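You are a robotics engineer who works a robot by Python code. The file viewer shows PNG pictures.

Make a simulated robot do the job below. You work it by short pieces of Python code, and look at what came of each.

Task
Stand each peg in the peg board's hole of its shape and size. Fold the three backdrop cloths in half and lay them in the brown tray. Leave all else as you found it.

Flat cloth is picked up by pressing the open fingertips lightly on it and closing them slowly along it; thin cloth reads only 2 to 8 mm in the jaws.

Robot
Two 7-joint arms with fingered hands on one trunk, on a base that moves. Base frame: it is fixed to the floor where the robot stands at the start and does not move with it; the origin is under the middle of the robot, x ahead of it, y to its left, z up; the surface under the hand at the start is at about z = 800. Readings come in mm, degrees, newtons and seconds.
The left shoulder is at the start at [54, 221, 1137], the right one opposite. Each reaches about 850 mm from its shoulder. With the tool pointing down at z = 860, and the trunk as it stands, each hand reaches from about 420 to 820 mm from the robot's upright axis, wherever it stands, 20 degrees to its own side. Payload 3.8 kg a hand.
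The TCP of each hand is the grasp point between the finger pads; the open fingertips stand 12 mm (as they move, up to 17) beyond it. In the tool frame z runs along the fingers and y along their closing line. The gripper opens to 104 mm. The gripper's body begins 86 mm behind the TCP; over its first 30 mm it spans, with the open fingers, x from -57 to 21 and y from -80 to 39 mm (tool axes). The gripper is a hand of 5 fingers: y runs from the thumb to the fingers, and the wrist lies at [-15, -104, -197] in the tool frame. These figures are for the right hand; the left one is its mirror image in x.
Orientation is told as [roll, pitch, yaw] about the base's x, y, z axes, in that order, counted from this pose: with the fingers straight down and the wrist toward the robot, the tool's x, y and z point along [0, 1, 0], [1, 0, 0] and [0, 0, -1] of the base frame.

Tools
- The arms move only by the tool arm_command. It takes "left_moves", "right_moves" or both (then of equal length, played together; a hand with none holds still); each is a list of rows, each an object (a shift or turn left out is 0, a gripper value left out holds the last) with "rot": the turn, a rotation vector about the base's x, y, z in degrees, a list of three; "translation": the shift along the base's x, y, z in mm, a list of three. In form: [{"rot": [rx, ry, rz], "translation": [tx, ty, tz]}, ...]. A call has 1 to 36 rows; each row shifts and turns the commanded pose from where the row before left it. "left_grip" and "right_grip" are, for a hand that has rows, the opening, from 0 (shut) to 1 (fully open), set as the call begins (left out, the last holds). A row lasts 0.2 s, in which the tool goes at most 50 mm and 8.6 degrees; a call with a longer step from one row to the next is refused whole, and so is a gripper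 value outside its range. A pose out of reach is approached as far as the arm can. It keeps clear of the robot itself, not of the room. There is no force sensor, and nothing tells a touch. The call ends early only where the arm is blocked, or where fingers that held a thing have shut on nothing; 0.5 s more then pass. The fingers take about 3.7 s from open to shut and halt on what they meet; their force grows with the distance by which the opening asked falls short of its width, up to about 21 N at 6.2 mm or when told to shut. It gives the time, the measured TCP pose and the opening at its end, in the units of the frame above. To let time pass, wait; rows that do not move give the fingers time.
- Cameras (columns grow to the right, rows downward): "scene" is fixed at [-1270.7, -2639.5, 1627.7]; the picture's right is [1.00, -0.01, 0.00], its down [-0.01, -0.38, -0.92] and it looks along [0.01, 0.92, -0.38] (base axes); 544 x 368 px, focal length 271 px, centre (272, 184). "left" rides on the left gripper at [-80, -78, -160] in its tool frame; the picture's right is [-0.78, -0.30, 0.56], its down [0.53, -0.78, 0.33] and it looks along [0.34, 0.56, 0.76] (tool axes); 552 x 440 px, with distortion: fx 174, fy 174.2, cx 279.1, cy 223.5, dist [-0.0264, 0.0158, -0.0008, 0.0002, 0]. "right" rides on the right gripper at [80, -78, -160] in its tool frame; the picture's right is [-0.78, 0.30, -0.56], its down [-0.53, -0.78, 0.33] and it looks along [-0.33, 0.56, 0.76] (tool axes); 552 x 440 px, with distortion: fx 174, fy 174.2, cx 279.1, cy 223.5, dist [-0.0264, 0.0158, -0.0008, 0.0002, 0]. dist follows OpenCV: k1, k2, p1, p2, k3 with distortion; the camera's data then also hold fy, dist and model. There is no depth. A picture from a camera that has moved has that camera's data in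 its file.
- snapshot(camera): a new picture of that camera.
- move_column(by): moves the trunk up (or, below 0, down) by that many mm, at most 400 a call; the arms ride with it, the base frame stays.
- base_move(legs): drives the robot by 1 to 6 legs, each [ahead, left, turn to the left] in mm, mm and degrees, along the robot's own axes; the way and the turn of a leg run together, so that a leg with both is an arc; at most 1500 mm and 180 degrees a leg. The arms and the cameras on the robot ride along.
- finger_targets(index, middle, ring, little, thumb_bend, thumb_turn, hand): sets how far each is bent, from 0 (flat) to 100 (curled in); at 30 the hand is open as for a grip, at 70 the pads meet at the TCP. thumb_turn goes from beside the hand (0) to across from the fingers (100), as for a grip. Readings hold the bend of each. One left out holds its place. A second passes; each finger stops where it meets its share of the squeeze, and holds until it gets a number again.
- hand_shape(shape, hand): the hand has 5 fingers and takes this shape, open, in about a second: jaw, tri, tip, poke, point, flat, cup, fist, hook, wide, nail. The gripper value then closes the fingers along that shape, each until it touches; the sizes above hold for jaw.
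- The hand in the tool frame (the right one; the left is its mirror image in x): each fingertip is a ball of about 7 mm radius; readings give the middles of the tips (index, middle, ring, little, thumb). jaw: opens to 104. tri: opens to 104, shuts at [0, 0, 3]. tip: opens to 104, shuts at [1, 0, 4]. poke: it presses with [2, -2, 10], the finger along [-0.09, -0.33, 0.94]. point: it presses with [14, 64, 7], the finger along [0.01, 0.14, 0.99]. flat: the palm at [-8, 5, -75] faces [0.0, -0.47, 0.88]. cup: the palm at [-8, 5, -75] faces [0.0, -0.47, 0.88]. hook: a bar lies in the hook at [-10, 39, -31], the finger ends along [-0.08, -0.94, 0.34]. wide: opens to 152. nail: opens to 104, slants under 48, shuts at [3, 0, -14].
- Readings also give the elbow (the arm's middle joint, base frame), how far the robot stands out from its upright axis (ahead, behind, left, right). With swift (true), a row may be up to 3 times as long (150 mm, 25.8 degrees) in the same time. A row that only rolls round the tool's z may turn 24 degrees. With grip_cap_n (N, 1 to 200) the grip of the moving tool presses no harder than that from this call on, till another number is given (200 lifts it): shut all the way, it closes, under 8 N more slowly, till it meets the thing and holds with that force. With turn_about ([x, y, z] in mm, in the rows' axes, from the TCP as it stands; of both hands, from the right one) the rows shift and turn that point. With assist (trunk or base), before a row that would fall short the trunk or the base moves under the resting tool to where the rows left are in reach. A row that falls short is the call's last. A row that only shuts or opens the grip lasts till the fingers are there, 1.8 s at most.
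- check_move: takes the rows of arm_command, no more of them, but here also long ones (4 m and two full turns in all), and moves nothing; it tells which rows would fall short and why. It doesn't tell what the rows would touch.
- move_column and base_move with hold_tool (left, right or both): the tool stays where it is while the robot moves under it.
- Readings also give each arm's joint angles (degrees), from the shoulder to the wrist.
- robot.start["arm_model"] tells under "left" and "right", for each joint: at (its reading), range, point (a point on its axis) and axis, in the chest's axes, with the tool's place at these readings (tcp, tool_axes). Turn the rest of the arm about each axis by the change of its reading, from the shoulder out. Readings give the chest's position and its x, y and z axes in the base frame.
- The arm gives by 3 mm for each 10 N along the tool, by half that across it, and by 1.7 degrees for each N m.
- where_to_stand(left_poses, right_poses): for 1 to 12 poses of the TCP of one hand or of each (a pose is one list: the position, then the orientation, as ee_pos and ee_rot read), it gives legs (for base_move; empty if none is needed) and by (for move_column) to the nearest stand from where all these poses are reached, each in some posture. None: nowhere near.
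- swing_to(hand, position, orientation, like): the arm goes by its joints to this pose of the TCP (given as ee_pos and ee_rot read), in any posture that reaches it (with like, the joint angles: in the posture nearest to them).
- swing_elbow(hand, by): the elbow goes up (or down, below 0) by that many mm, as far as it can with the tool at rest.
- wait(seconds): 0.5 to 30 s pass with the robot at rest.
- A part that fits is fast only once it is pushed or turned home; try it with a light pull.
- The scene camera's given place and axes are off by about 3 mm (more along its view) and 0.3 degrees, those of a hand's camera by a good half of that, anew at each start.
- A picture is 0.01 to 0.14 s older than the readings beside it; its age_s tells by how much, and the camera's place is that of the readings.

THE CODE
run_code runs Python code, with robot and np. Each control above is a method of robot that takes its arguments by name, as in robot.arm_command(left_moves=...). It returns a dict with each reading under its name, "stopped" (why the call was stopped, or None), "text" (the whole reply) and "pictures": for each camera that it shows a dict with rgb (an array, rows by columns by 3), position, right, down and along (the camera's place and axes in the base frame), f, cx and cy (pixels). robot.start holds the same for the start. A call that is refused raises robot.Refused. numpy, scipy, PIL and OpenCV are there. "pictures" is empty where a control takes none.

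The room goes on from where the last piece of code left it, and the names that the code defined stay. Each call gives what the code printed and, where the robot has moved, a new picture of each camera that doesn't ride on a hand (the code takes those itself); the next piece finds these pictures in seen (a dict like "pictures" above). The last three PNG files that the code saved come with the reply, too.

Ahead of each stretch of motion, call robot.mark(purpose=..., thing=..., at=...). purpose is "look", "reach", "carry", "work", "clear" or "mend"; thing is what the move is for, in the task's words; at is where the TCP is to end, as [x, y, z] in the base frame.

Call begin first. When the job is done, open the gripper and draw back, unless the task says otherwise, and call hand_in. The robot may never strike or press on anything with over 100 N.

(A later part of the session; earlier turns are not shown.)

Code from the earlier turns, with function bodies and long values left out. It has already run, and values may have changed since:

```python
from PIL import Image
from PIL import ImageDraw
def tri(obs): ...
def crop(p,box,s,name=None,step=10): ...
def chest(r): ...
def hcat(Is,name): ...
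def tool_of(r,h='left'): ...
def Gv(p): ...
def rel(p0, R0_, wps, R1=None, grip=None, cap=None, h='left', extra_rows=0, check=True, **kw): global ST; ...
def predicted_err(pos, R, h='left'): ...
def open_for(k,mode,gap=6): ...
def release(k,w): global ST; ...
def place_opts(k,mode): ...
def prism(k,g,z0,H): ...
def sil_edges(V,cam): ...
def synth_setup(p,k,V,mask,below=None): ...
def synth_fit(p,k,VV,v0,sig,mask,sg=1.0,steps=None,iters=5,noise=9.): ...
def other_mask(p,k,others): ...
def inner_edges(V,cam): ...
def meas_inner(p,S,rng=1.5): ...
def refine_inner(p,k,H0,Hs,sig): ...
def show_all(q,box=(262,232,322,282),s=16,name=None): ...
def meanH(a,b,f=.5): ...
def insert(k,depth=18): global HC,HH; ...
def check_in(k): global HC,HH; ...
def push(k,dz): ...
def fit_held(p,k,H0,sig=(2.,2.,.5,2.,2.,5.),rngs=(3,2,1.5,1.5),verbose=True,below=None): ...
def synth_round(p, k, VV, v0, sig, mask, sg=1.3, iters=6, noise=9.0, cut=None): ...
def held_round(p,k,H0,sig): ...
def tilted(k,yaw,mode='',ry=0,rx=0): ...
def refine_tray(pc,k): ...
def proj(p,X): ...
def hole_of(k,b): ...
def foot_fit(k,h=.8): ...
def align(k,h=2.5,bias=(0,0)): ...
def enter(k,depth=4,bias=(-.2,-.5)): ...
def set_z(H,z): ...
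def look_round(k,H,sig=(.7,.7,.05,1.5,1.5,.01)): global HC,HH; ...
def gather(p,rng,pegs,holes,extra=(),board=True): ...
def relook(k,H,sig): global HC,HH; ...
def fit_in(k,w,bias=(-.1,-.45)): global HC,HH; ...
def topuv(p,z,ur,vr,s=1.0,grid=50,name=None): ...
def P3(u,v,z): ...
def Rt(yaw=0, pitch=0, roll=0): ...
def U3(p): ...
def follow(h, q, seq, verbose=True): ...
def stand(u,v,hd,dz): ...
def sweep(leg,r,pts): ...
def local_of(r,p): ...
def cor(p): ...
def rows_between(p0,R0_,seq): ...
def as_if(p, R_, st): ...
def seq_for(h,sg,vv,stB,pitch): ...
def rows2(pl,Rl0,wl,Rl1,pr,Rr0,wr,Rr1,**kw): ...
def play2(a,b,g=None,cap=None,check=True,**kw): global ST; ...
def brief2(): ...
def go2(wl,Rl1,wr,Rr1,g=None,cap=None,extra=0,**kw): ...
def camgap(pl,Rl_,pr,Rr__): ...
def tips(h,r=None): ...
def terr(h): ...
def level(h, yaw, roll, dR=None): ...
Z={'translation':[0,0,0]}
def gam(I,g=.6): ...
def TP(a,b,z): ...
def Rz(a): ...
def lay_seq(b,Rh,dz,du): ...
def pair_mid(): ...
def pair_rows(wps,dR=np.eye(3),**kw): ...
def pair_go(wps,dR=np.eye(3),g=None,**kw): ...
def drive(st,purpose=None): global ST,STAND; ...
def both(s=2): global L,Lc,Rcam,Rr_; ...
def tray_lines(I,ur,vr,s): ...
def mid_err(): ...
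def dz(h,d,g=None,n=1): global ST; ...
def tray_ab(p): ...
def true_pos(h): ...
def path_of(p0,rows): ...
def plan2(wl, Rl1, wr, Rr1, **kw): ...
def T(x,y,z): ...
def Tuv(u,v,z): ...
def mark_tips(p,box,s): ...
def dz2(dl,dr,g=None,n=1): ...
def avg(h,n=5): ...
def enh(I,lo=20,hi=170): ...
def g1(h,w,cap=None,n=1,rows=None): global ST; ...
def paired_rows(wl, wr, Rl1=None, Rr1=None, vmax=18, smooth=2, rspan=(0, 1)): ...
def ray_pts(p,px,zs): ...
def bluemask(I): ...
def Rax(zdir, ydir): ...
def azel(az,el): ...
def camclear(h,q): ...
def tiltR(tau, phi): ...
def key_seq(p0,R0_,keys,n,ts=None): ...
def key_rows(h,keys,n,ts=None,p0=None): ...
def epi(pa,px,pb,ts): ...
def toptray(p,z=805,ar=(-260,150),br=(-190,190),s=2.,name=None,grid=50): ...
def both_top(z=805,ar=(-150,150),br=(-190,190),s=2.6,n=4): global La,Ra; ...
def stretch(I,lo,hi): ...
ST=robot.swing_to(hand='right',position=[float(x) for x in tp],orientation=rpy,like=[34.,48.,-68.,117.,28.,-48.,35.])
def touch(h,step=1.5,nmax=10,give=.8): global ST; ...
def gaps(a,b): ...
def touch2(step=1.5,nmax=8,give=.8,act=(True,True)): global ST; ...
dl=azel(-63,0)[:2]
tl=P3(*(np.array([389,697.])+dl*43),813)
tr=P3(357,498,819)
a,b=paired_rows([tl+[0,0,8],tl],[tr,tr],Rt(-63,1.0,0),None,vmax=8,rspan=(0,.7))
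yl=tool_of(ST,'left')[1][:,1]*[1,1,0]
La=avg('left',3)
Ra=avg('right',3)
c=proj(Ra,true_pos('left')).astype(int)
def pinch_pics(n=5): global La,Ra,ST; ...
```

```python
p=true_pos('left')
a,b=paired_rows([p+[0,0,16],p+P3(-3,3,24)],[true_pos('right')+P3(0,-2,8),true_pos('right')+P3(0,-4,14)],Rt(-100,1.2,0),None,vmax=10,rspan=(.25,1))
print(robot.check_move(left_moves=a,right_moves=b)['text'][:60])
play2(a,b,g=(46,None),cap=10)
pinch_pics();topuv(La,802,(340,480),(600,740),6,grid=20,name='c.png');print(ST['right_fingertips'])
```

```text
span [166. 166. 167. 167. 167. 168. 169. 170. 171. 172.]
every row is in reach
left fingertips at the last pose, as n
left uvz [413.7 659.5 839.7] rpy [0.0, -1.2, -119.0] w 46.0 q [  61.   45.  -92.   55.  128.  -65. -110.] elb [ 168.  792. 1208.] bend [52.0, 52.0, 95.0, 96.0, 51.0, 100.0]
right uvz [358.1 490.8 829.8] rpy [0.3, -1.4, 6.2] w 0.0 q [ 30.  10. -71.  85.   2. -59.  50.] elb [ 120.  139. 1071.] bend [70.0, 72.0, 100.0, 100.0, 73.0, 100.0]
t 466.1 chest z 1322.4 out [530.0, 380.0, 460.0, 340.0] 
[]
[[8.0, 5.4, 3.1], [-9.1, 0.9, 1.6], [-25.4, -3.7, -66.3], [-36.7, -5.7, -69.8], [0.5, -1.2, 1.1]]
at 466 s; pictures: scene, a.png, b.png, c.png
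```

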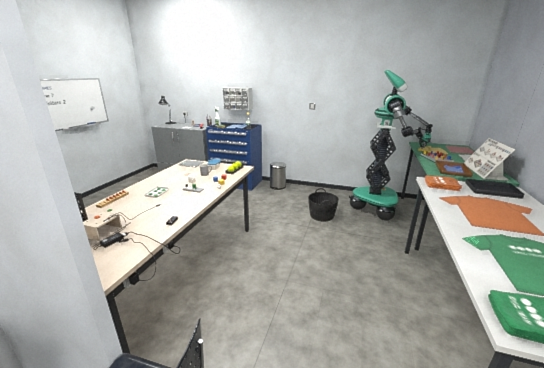

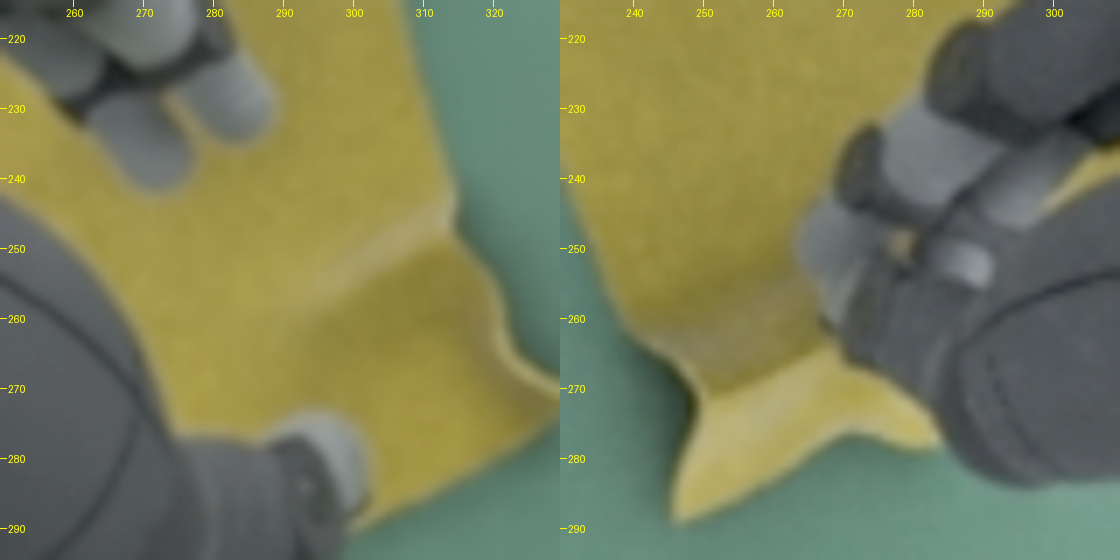

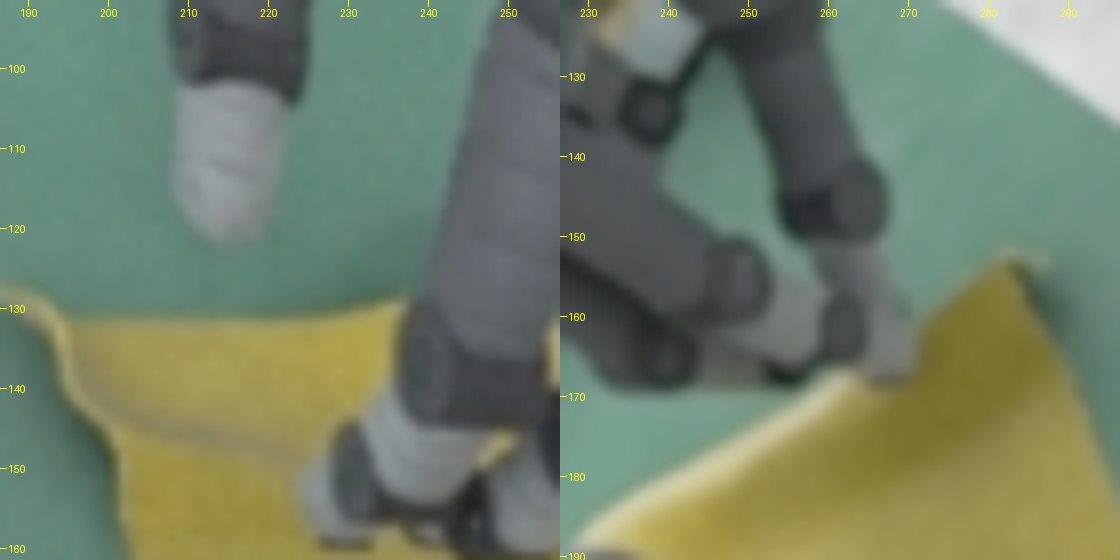

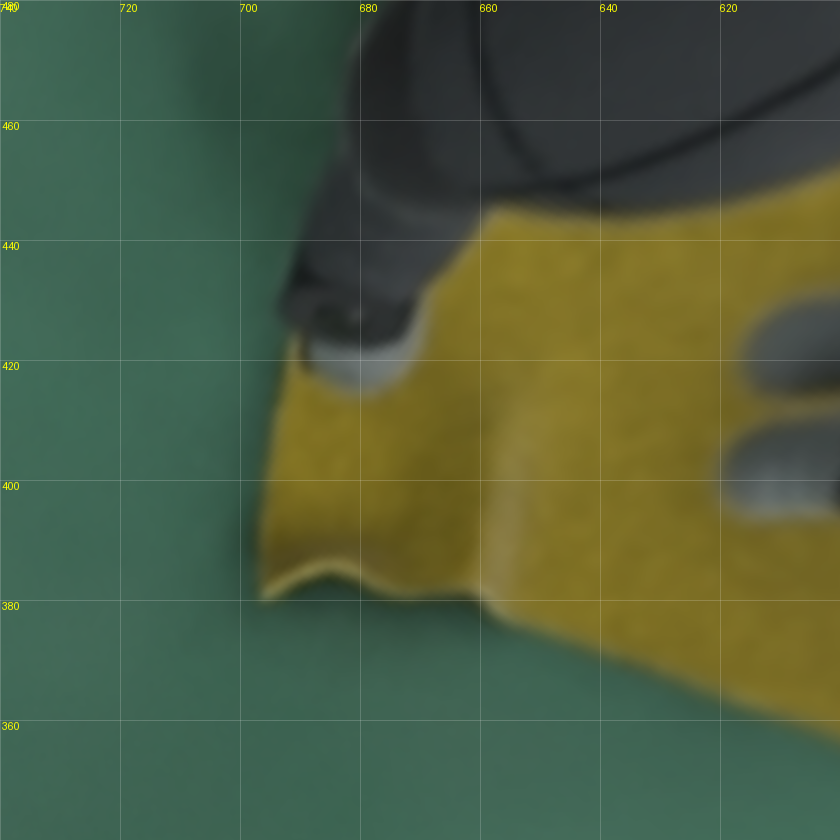

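```python
tl=P3(398,656,813)
robot.mark(purpose='mend',thing='yellow backdrop cloth',at=[float(x) for x in tl])
a,b=paired_rows([tl+[0,0,10],tl],[true_pos('right')+P3(0,-3,6),true_pos('right')+P3(-2,-8,10)],Rt(-100,1.0,0),None,vmax=9)
play2(a,b,g=(None,46))
touch2(1.0,7,.9,act=(True,False));print(ST['left_fingertips'])
g1('left',7,cap=20,rows=[Z,Z,T(0,0,-.3),T(0,0,-.3),Z,Z,Z,Z])
pinch_pics()
```

```text
span [172. 172. 171. 175. 178.]
left uvz [404.8 656.  819.4] rpy [0.1, -1.4, -118.9] w 46.0 q [  58.   44.  -92.   54.  129.  -64. -111.] elb [ 165.  788. 1197.] bend [52.0, 52.0, 95.0, 96.0, 51.0, 100.0]
right uvz [356.2 482.7 840.5] rpy [0.3, -1.4, 6.2] w 46.4 q [ 30.  13. -72.  89.   4. -60.  51.] elb [ 123.  127. 1074.] bend [52.0, 53.0, 96.0, 96.0, 52.0, 100.0]
t 467.4 chest z 1322.1 out [530.0, 380.0, 460.0, 340.0] 
[819.2 840.3] [ 0.8 -0.2]
[817.9 840.2] [ 0.5 -0.3]
[817.  840.1] [ 0.6 -0.4]
[816.5 840.2] [ 1.1 -0.3]
[[-9.6, 29.5, 3.4], [9.4, 30.5, 4.0], [25.8, -8.7, -55.8], [37.4, -7.9, -62.0], [-0.5, -31.2, 3.0]]
left dz -0.5 w 0.8 [70.0, 71.0, 97.0, 98.0, 67.0, 100.0] [[-9.0, 3.7, 4.3], [9.0, 5.0, 3.6], [-0.4, -10.4, 3.0]] None 472.4
[]
at 472 s; pictures: scene, a.png, b.png
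```

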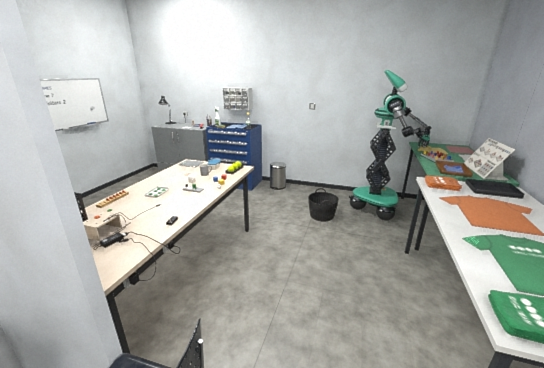

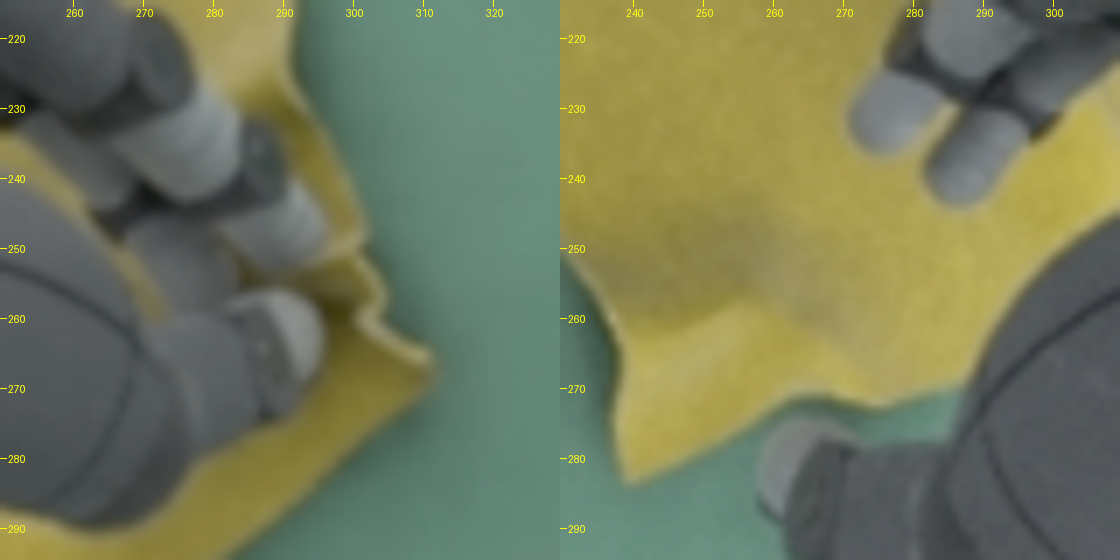

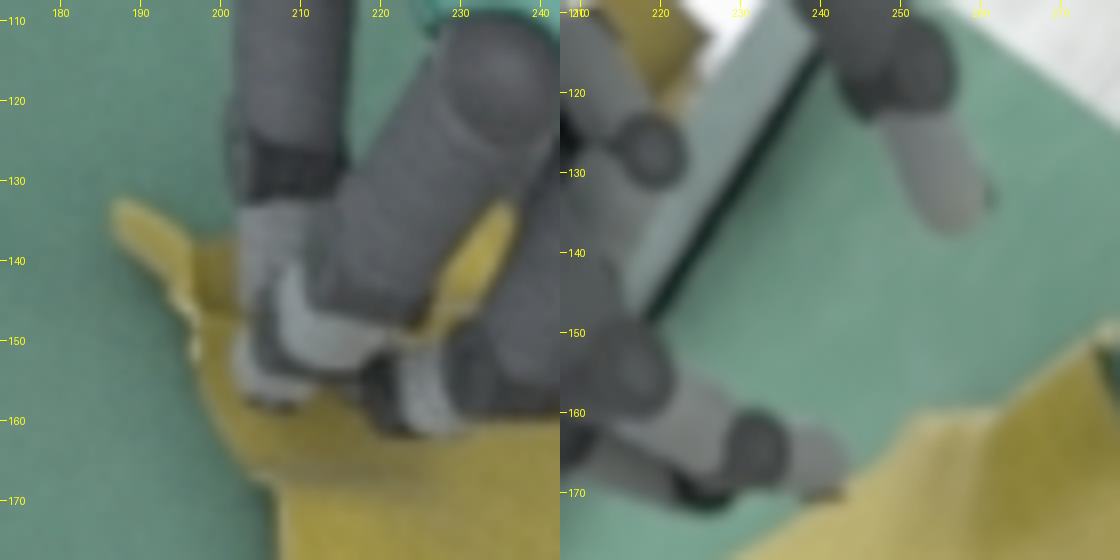

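```python
p=true_pos('left')
robot.mark(purpose='mend',thing='yellow backdrop cloth',at=[float(x) for x in p+[0,0,22]])
g1('left',None,rows=[T(0,0,8),T(0,0,10),T(0,0,5)]);print('unloaded closed',ST['left_fingertips'])
g1('left',52,rows=[Z])
La=avg('left',5);Ra=avg('right',5);print(ST['left_fingertips'])
topuv(La,802,(340,480),(580,720),6,grid=20,name='a.png');topuv(Ra,802,(280,420),(430,570),6,grid=20,name='b.png')
c=proj(Ra,P3(390,660,805)).astype(int);gam(crop(Ra,(c[0]-45,c[1]-45,c[0]+45,c[1]+45),8),.65).save('c.png')
```

```text
left dz 22.1 w 0.4 [70.0, 70.0, 96.0, 97.0, 67.0, 100.0] [[-9.3, 2.2, 3.6], [9.0, 5.0, 3.6], [-0.3, -10.7, 3.5]] None 473.4
unloaded closed [[-9.3, 2.2, 3.6], [9.0, 5.0, 3.6], [24.8, -6.8, -56.1], [36.2, -8.2, -62.4], [-0.3, -10.7, 3.5]]
left dz -0.2 w 50.7 [50.0, 50.0, 95.0, 96.0, 50.0, 100.0] [[-9.5, 32.7, 3.5], [8.8, 32.8, 3.6], [0.1, -34.6, 2.6]] None 474.6
[[-9.5, 32.7, 3.5], [8.8, 32.8, 3.6], [24.8, -6.8, -56.1], [37.6, -8.9, -61.5], [0.1, -34.6, 2.6]]
at 475 s; pictures: scene, a.png, b.png, c.png
```

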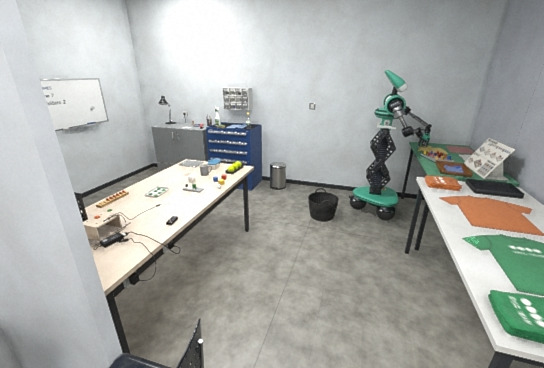

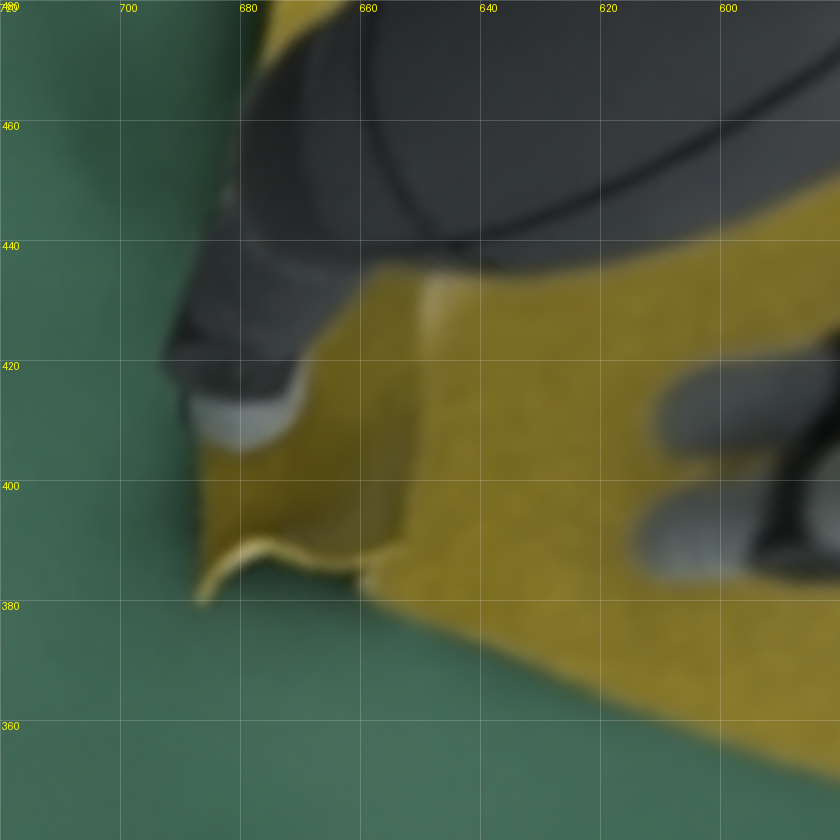

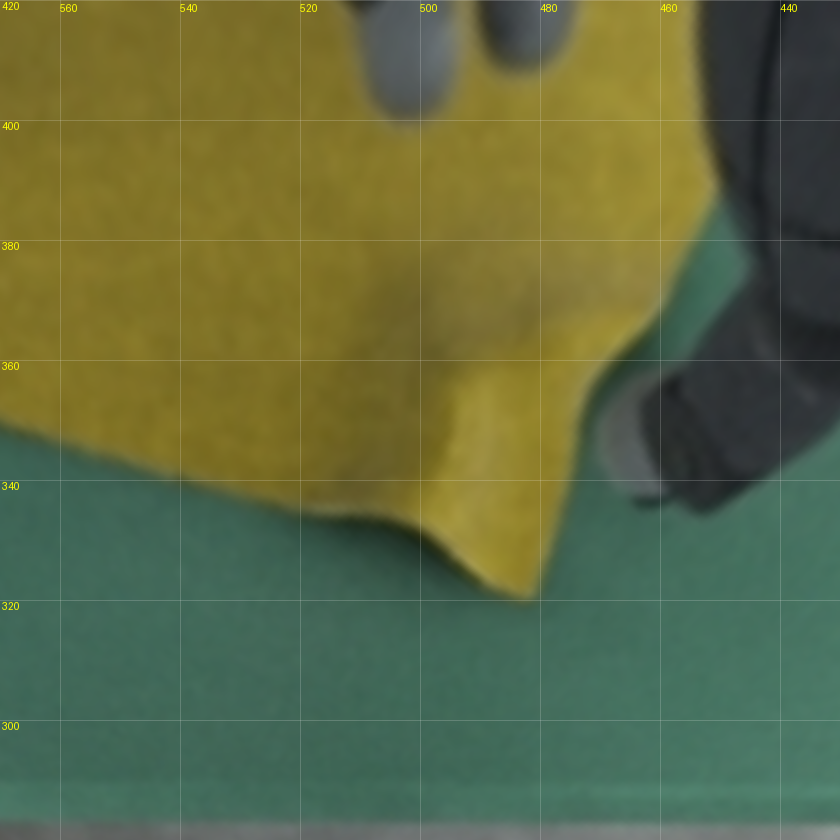

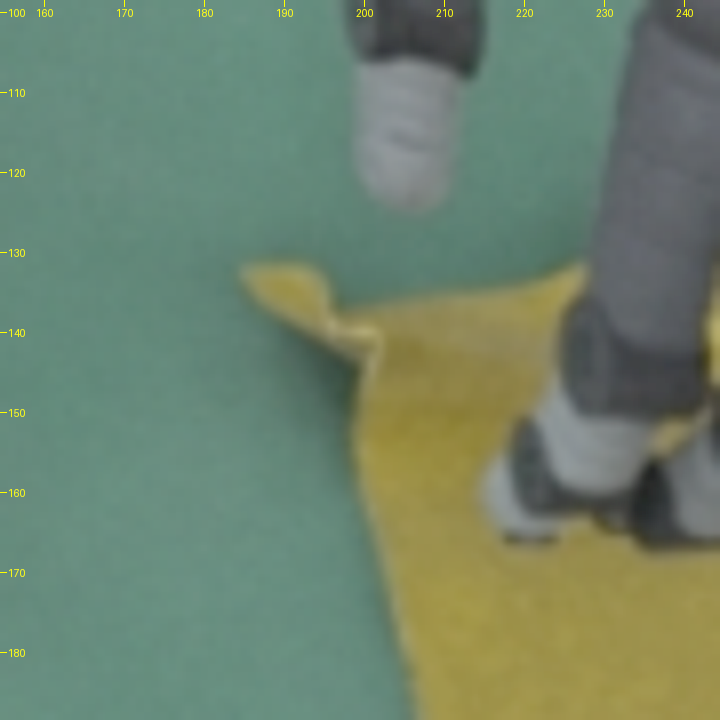

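```python
tl=P3(402,646,813)
robot.mark(purpose='mend',thing='yellow backdrop cloth',at=[float(x) for x in tl])
rel(true_pos('left'),tool_of(ST,'left')[1],[tl+[0,0,10],tl],Rt(-100,.3,0),h='left',vmax=9)
z0=ST['left_ee_pos'][2];tot=0
for i in range(6):
    ST=robot.arm_command(left_moves=[T(0,0,-1.5)]);tot+=1.5;g_=ST['left_ee_pos'][2]-(z0-tot)
    print(ST['left_ee_pos'][2],round(g_,2),ST['left_ee_rot'],[ST['left_fingertips'][i] for i in(0,1,4)])
    if g_>2:break
La=avg('left',3);gam(crop(La,(250,205,335,305),7),.65).save('a.png')
```

```text
t 475.8 left [594.4, 482.0, 818.8] [-0.2, 0.0, -118.6] w 51.1 q [59.2, 43.0, -93.3, 54.3, 127.9, -61.9, -109.0] elb [412.0, 687.0, 1198.9] chest z 1322.9  
818.4 1.1 [-0.2, 0.0, -118.7] [[-9.5, 32.7, 3.5], [8.8, 32.8, 3.6], [0.1, -34.6, 2.6]]
816.7 0.9 [-0.2, 0.0, -118.7] [[-9.5, 32.7, 3.5], [8.8, 32.8, 3.6], [0.1, -34.6, 2.6]]
816.1 1.8 [-0.2, -0.1, -118.7] [[-9.5, 32.7, 3.5], [8.8, 32.8, 3.6], [0.1, -34.6, 2.6]]
815.8 3.0 [-0.1, -0.1, -118.7] [[-9.5, 32.7, 3.5], [8.8, 32.8, 3.6], [0.1, -34.6, 2.6]]
at 478 s; pictures: scene, a.png
```

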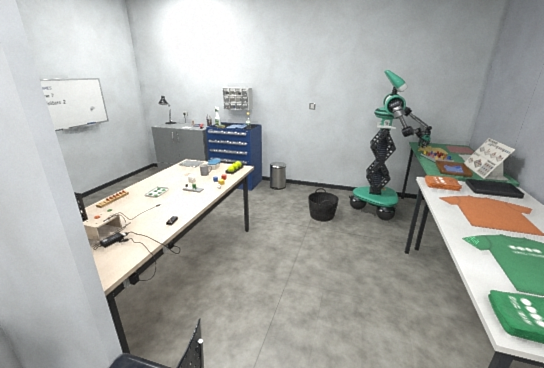

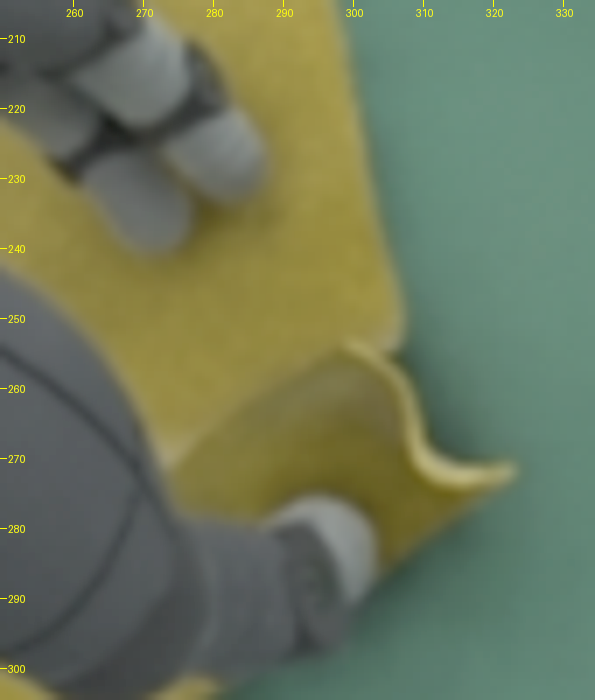

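```python
g1('left',7,cap=20,rows=[Z]*9)
pinch_pics()
```

```text
left dz -0.3 w 4.7 [70.0, 66.0, 97.0, 98.0, 69.0, 100.0] [[-8.9, 6.2, 4.1], [9.3, 12.5, 4.1], [-0.7, -8.4, 2.4]] None 481.2
[]
at 481 s; pictures: scene, a.png, b.png
```

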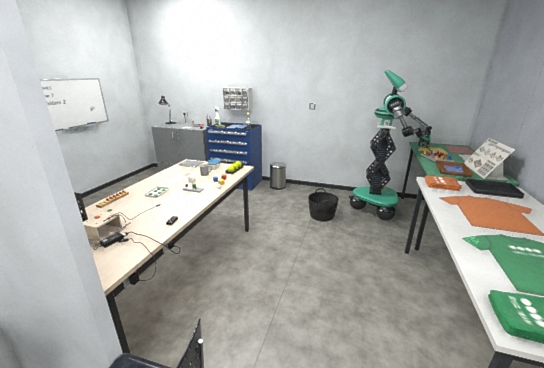

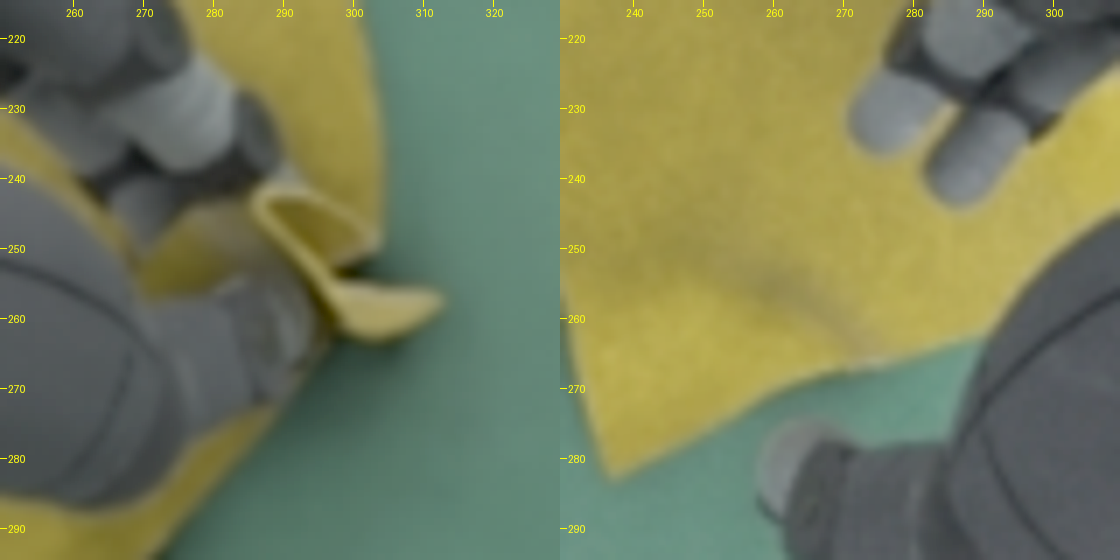

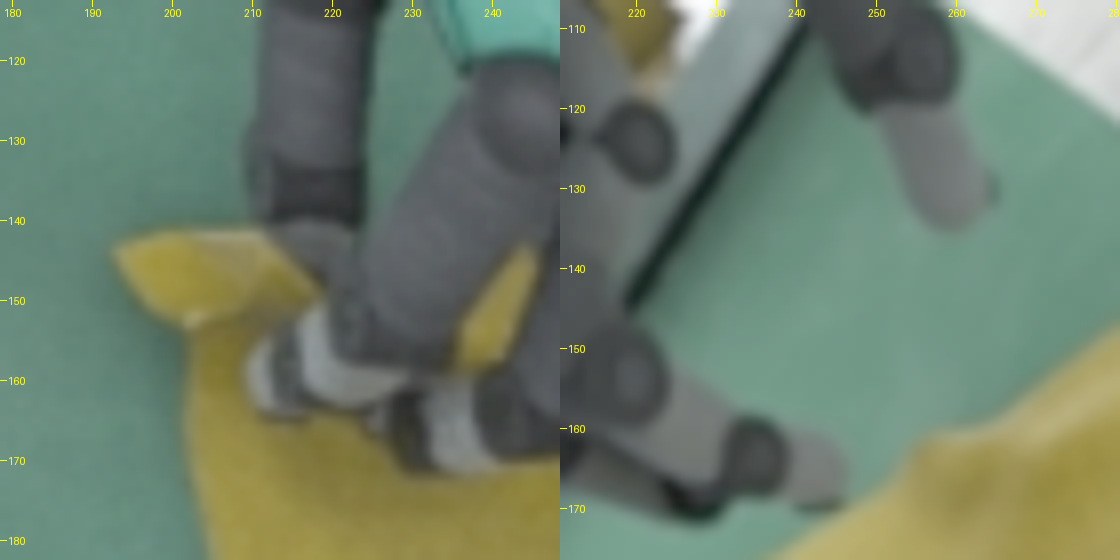

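```python
La=avg('left',3);Ra=avg('right',3)
```

```text
at 481 s; pictures: none, as the robot has not moved
```

```python
robot.mark(purpose='reach',thing='yellow backdrop cloth, near-left corner',at=[float(v) for v in ST['left_ee_pos']])
g1('left',0,cap=10,n=2)
La=avg('left',4);Ra=avg('right',4)
hcat([gam(crop(La,(230,195,350,315),5),.65),gam(Image.fromarray(Ra['rgb']),.8)],'a.png')
gam(topuv(Ra,802,(280,520),(400,720),3,grid=20),.8).save('b.png')
brief2()
```

```text
left dz -0.2 w 5.1 [70.0, 70.0, 100.0, 100.0, 69.0, 100.0] [[-8.5, 6.2, 4.5], [9.1, 9.1, 1.6], [1.5, -5.0, 1.0]] None 482.3
left uvz [408.6 646.2 815.3] rpy [-0.3, -0.1, -118.7] w 5.1 q [  59.   42.  -93.   53.  128.  -62. -110.] elb [ 171.  780. 1196.] bend [70.0, 70.0, 100.0, 100.0, 69.0, 100.0]
right uvz [355.7 482.3 840.2] rpy [0.3, -1.4, 6.2] w 46.4 q [ 30.  13. -72.  89.   4. -60.  51.] elb [ 122.  127. 1074.] bend [52.0, 53.0, 95.0, 96.0, 52.0, 100.0]
t 482.3 chest z 1322.9 out [530.0, 380.0, 450.0, 340.0]
at 482 s; pictures: scene, a.png, b.png
```

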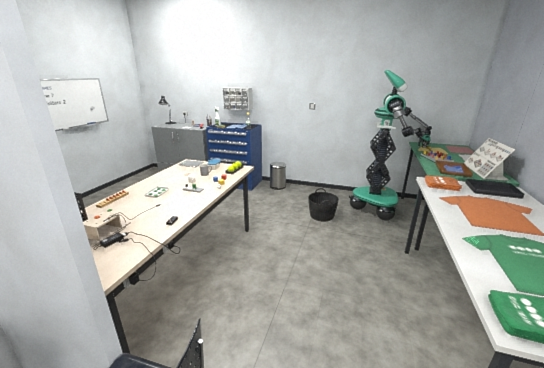

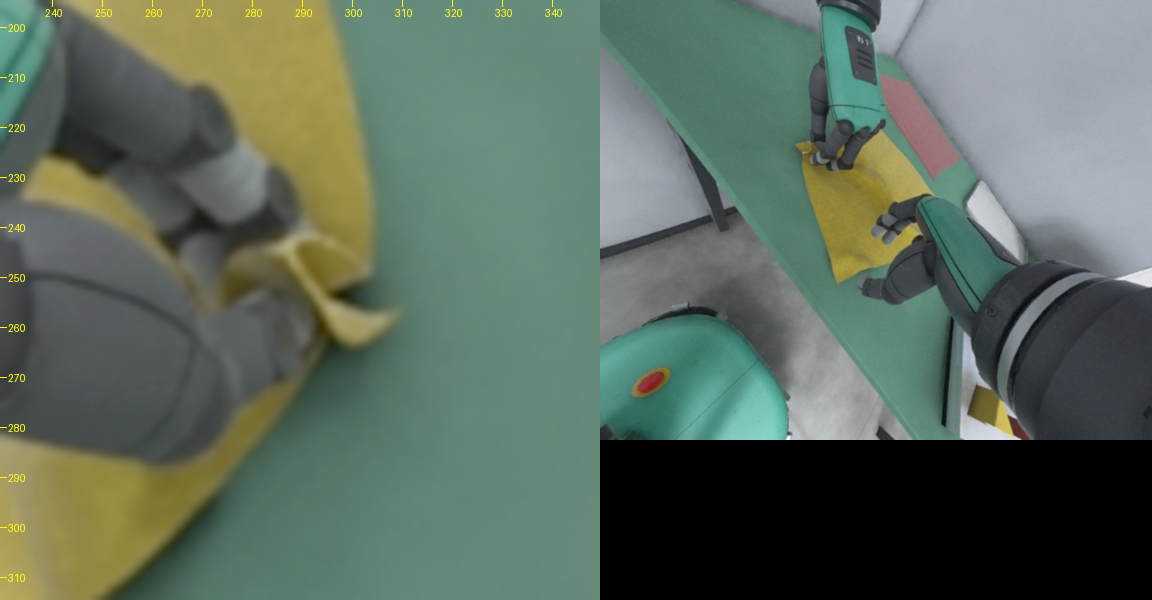

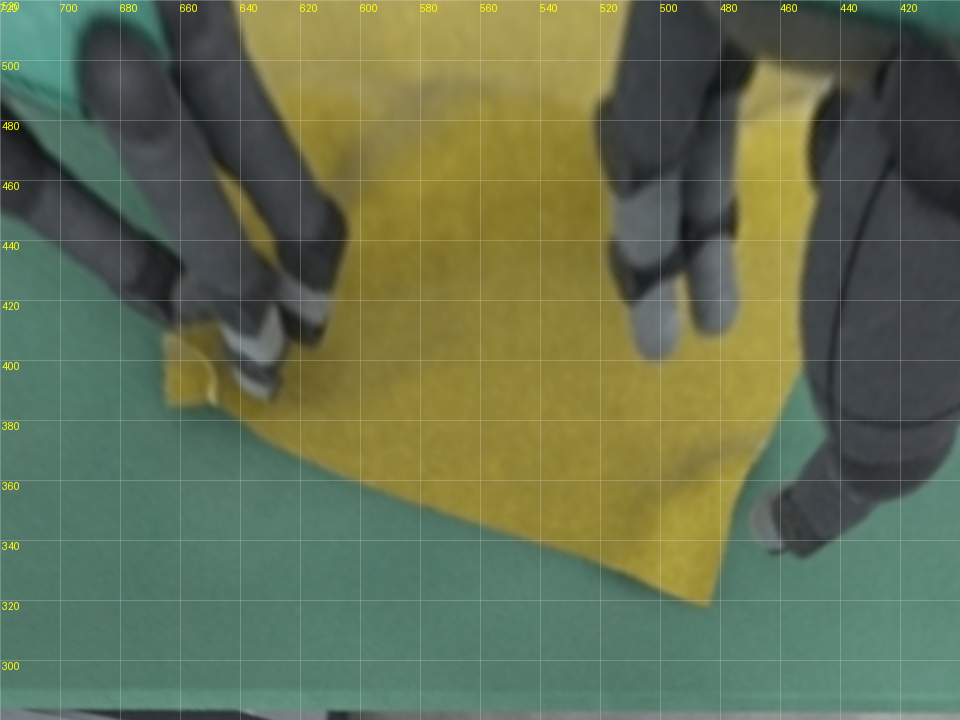

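```python
gam(topuv(Ra,802,(290,420),(440,570),6,grid=10),.8).save('a.png')
gam(topuv(La,802,(290,420),(440,570),6,grid=10),.8).save('b.png')
print(terr('left'),terr('right'))
q=np.array(ST['right_joint angles'],float)
follow('right',q,[(P3(351,511,825),Rt(69,0.3,0),chest(ST))])
print(camgap(*tool_of(ST,'left'),P3(351,511,815),Rt(69,0.3,0)))
print(ST['right_fingertips'])
```

```text
[-6.52  1.55 -6.05  0.35  0.76 -0.05] [0.03 3.42 2.61 0.41 0.02 0.26]
  right [351. 511. 825.] q [ 39.  11. -75.  75.  47. -43. -11.] e 0.0 elb [ 158.  135. 1100.] mg 34
287.5362351845176
[[8.8, 29.5, 4.1], [-8.8, 29.7, 4.2], [-25.4, -6.2, -55.7], [-37.9, -7.6, -62.2], [0.0, -29.7, 2.9]]
at 482 s; pictures: a.png, b.png
```

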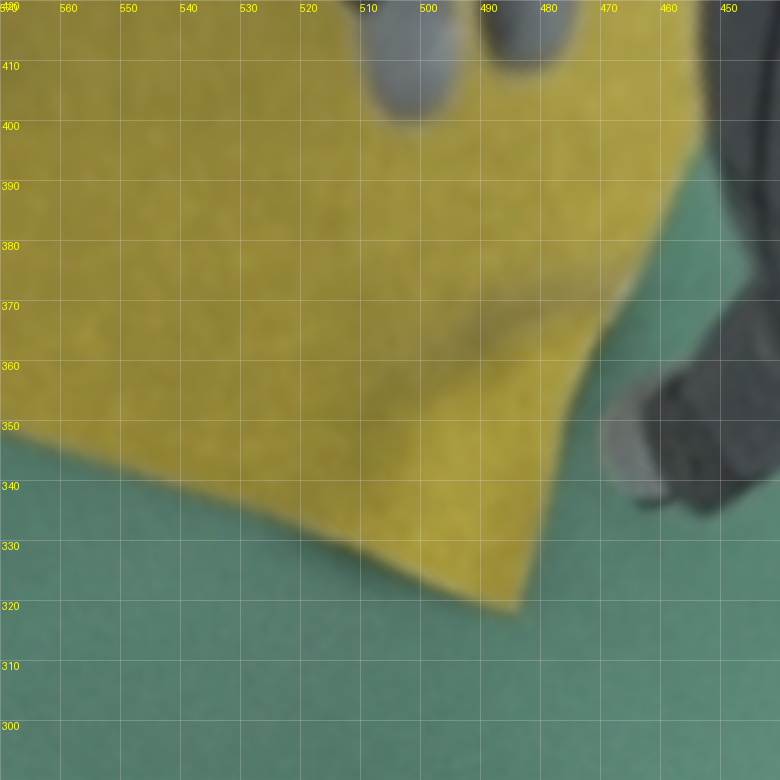

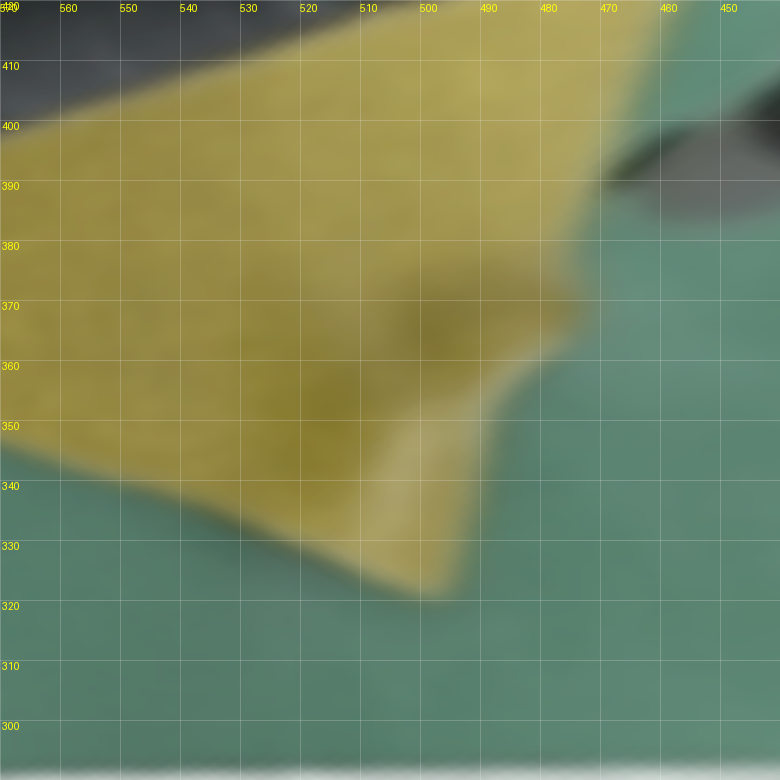

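```python
Rr1=Rt(69,0.3,0);pt=P3(351,511.5,820)
e=predicted_err(pt,Rr1,'right')[0];print(e)
tgt=pt-e[:3];tgt[2]=817
robot.mark(purpose='reach',thing='yellow backdrop cloth, near-right corner',at=[float(v) for v in tgt])
pl,Rl0=tool_of(ST,'left');pr,Rr0=tool_of(ST,'right')
mid=tgt+np.array([0,0,14.])
go2([pl+np.array([0,0,5.])],Rl0,[mid,tgt],Rr1,g=(None,50),cap=10,vmax=14,rspan=(0,.85),blend=10)
La=avg('left',4);Ra=avg('right',4)
I=gam(topuv(Ra,800,(290,420),(440,570),6,grid=10),.8)
d=ImageDraw.Draw(I)
for t in tips('right')+terr('right')[:3]:
    u=U3(t);print(u.round(1));x=(570-u[1])*6;y=(420-u[0])*6;d.ellipse([x-6,y-6,x+6,y+6],outline=(255,0,0))
I.save('a.png')
hcat([gam(crop(La,(230,195,350,315),5),.65),gam(crop(Ra,(210,195,330,315),5),.65)],'b.png')
```

```text
[ 0.01  3.87  3.05  0.45 -0.05  0.27]
left uvz [408.8 647.7 818.4] rpy [-0.2, 0.0, -118.7] w 4.7 q [  59.   43.  -93.   54.  128.  -62. -109.] elb [ 170.  783. 1199.] bend [70.0, 70.0, 100.0, 100.0, 69.0, 100.0]
right uvz [352.  508.2 816.9] rpy [-0.1, -0.4, 50.3] w 49.1 q [ 46.  12. -84.  74.  52. -37.  -6.] elb [ 179.  130. 1119.] bend [51.0, 51.0, 95.0, 96.0, 51.0, 100.0]
t 484.8 chest z 1322.9 out [530.0, 380.0, 460.0, 340.0] 
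[353.6 545.2 816.9]
[371.  538.4 815.7]
[338.9 481.6 817. ]
at 485 s; pictures: scene, a.png, b.png
```

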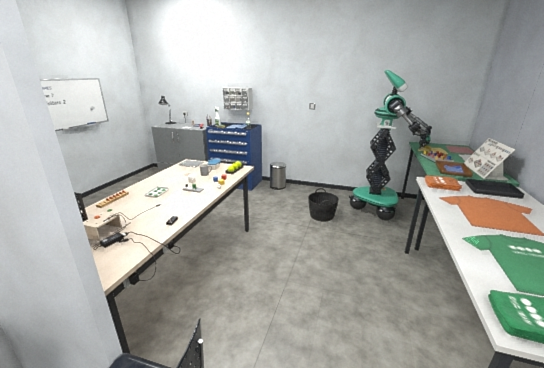

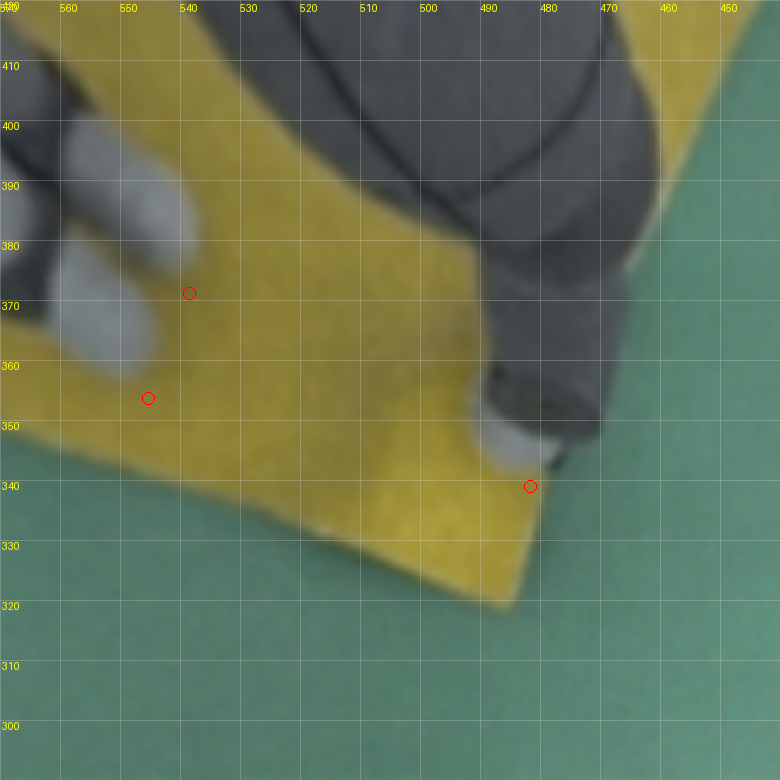

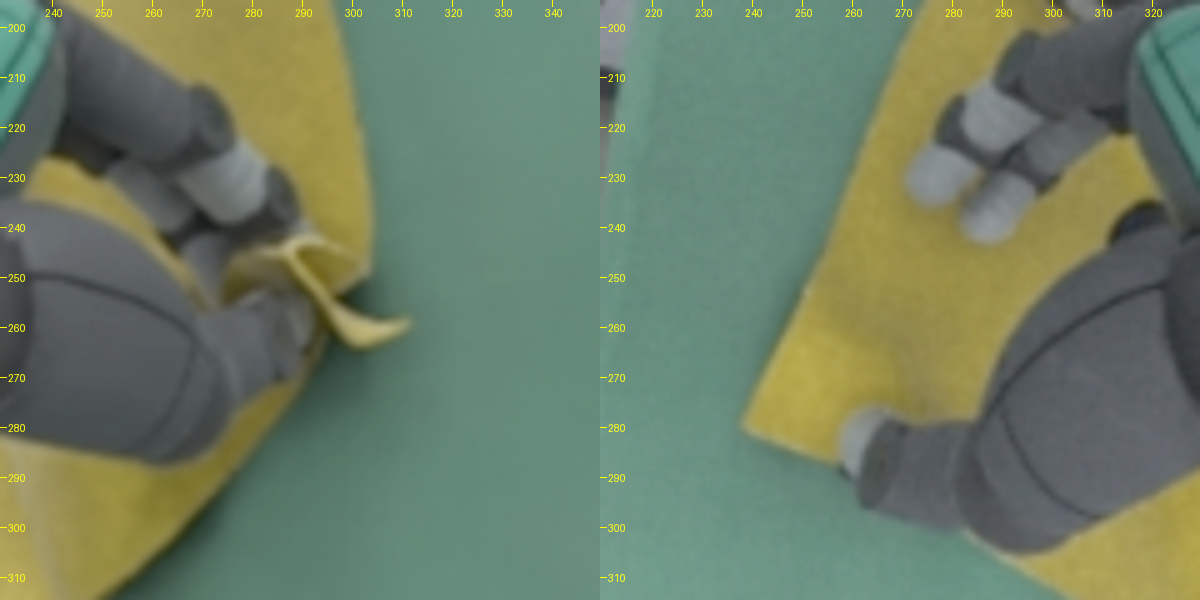

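```python
g1('right',None,rows=[Tuv(0.7,2.2,-4.5)])
touch('right',step=1.3,nmax=6,give=1.6)
print(ST['right_fingertips'],U3(ST['right_ee_pos']))
Ra=avg('right',4);gam(crop(Ra,(210,195,330,315),6),.65).save('a.png')
```

```text
right dz -4.6 w 49.1 [51.0, 51.0, 95.0, 96.0, 51.0, 100.0] [[9.4, 32.1, 3.3], [-9.3, 31.9, 4.5], [0.4, -32.6, 2.7]] None 485.3
811.0 0.0 | 809.2 -0.5 | 808.4 0.0 | 808.1 1.0 | 808.8 3.0 | 
[[9.4, 32.1, 3.3], [-9.3, 31.9, 4.5], [-25.4, -6.2, -55.7], [-37.9, -7.6, -62.2], [-0.2, -33.6, 2.7]] [353.55 511.24 808.8 ]
at 488 s; pictures: scene, a.png
```

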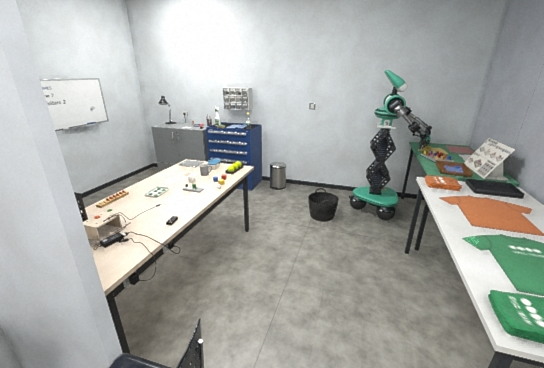

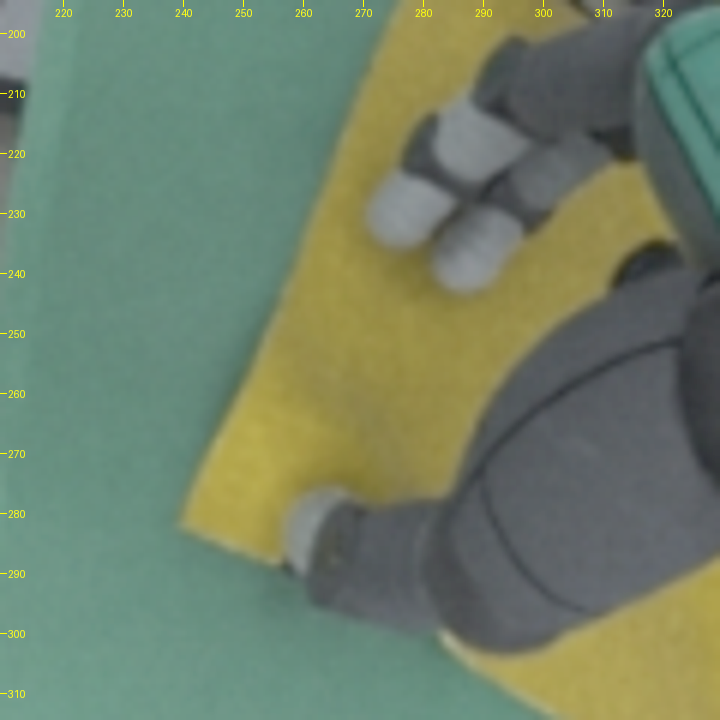

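```python
d=azel(-112,0)*22
g1('left',None,rows=[Tuv(d[0]*.5,d[1]*.5,2),Tuv(d[0]*.5,d[1]*.5,1)])
g1('right',7,cap=20,n=3)
La=avg('left',4);Ra=avg('right',4)
hcat([gam(crop(La,(230,195,350,315),5),.65),gam(crop(Ra,(210,195,330,315),5),.65)],'b.png')
c=proj(La,true_pos('right')).astype(int);gam(crop(La,(c[0]-45,c[1]-45,c[0]+45,c[1]+45),8),.65).save('a.png')
```

```text
left dz 3.4 w 4.7 [70.0, 70.0, 100.0, 100.0, 69.0, 100.0] [[-8.5, 6.2, 4.5], [9.1, 9.1, 1.6], [1.5, -5.0, 1.0]] None 489.1
right dz -0.5 w 7.8 [70.0, 71.0, 100.0, 100.0, 66.0, 100.0] [[7.1, 8.3, 3.0], [-8.8, 3.7, 1.9], [2.1, -6.3, -0.2]] None 490.8
at 491 s; pictures: scene, b.png, a.png
```

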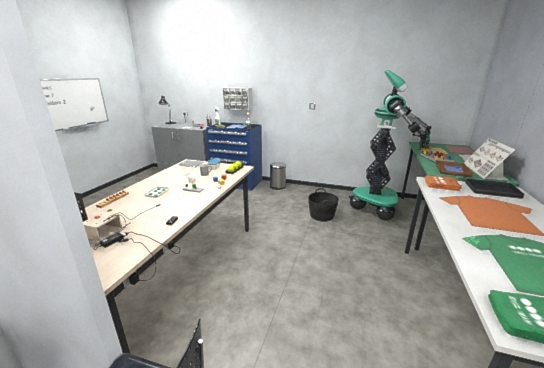

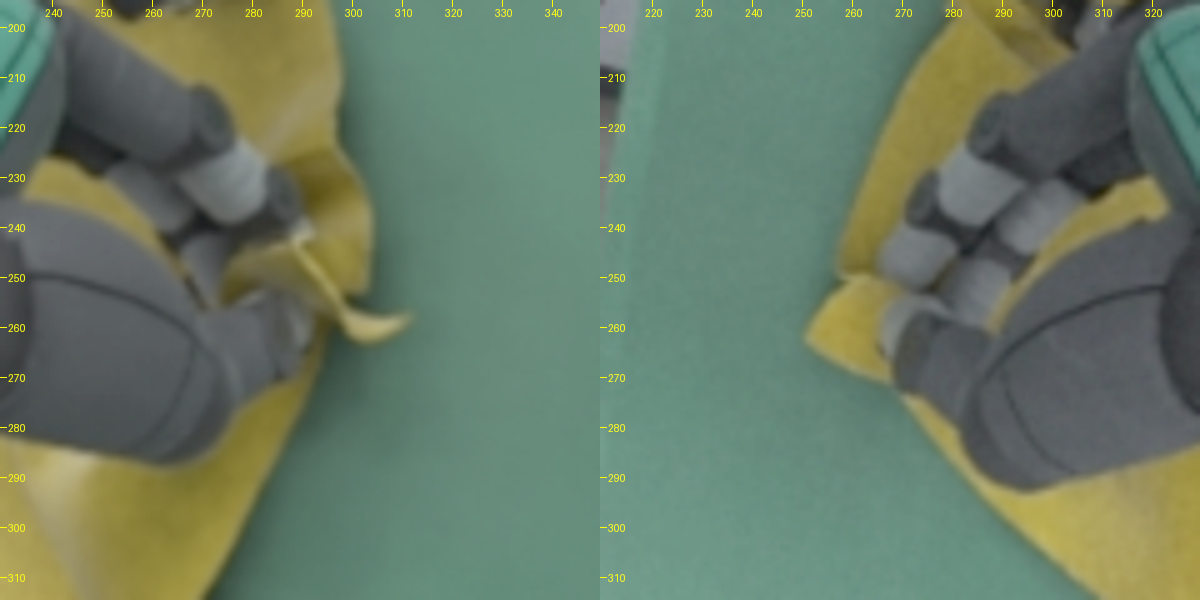

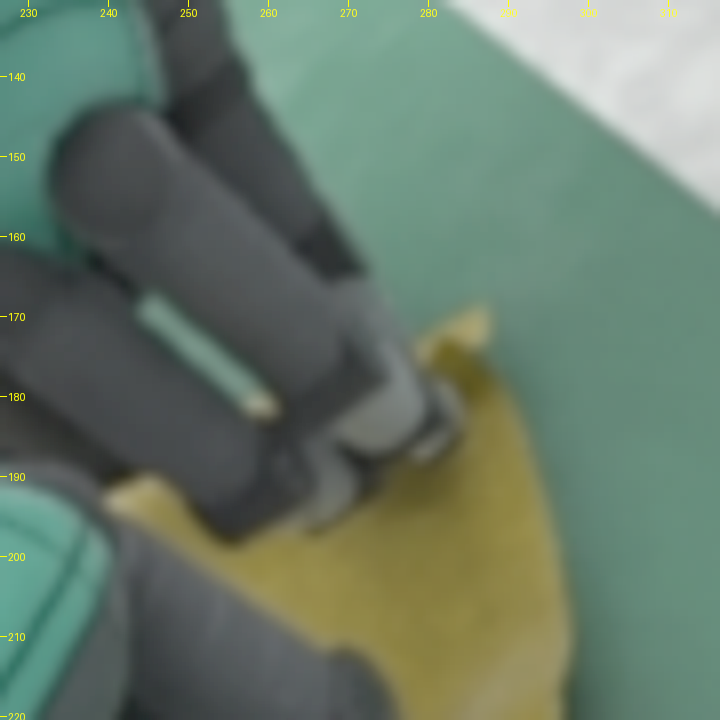

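```python
Ra=avg('right',8)
gam(crop(Ra,(240,225,305,290),14),.6).save('a.png')
gam(Image.fromarray(Ra['rgb']).resize((1104,880),Image.BICUBIC),.75).save('b.png')
r=robot.snapshot(camera='right');print(r['text'][:1500])
```

```text
taken
at 491 s; pictures: a.png, b.png
```

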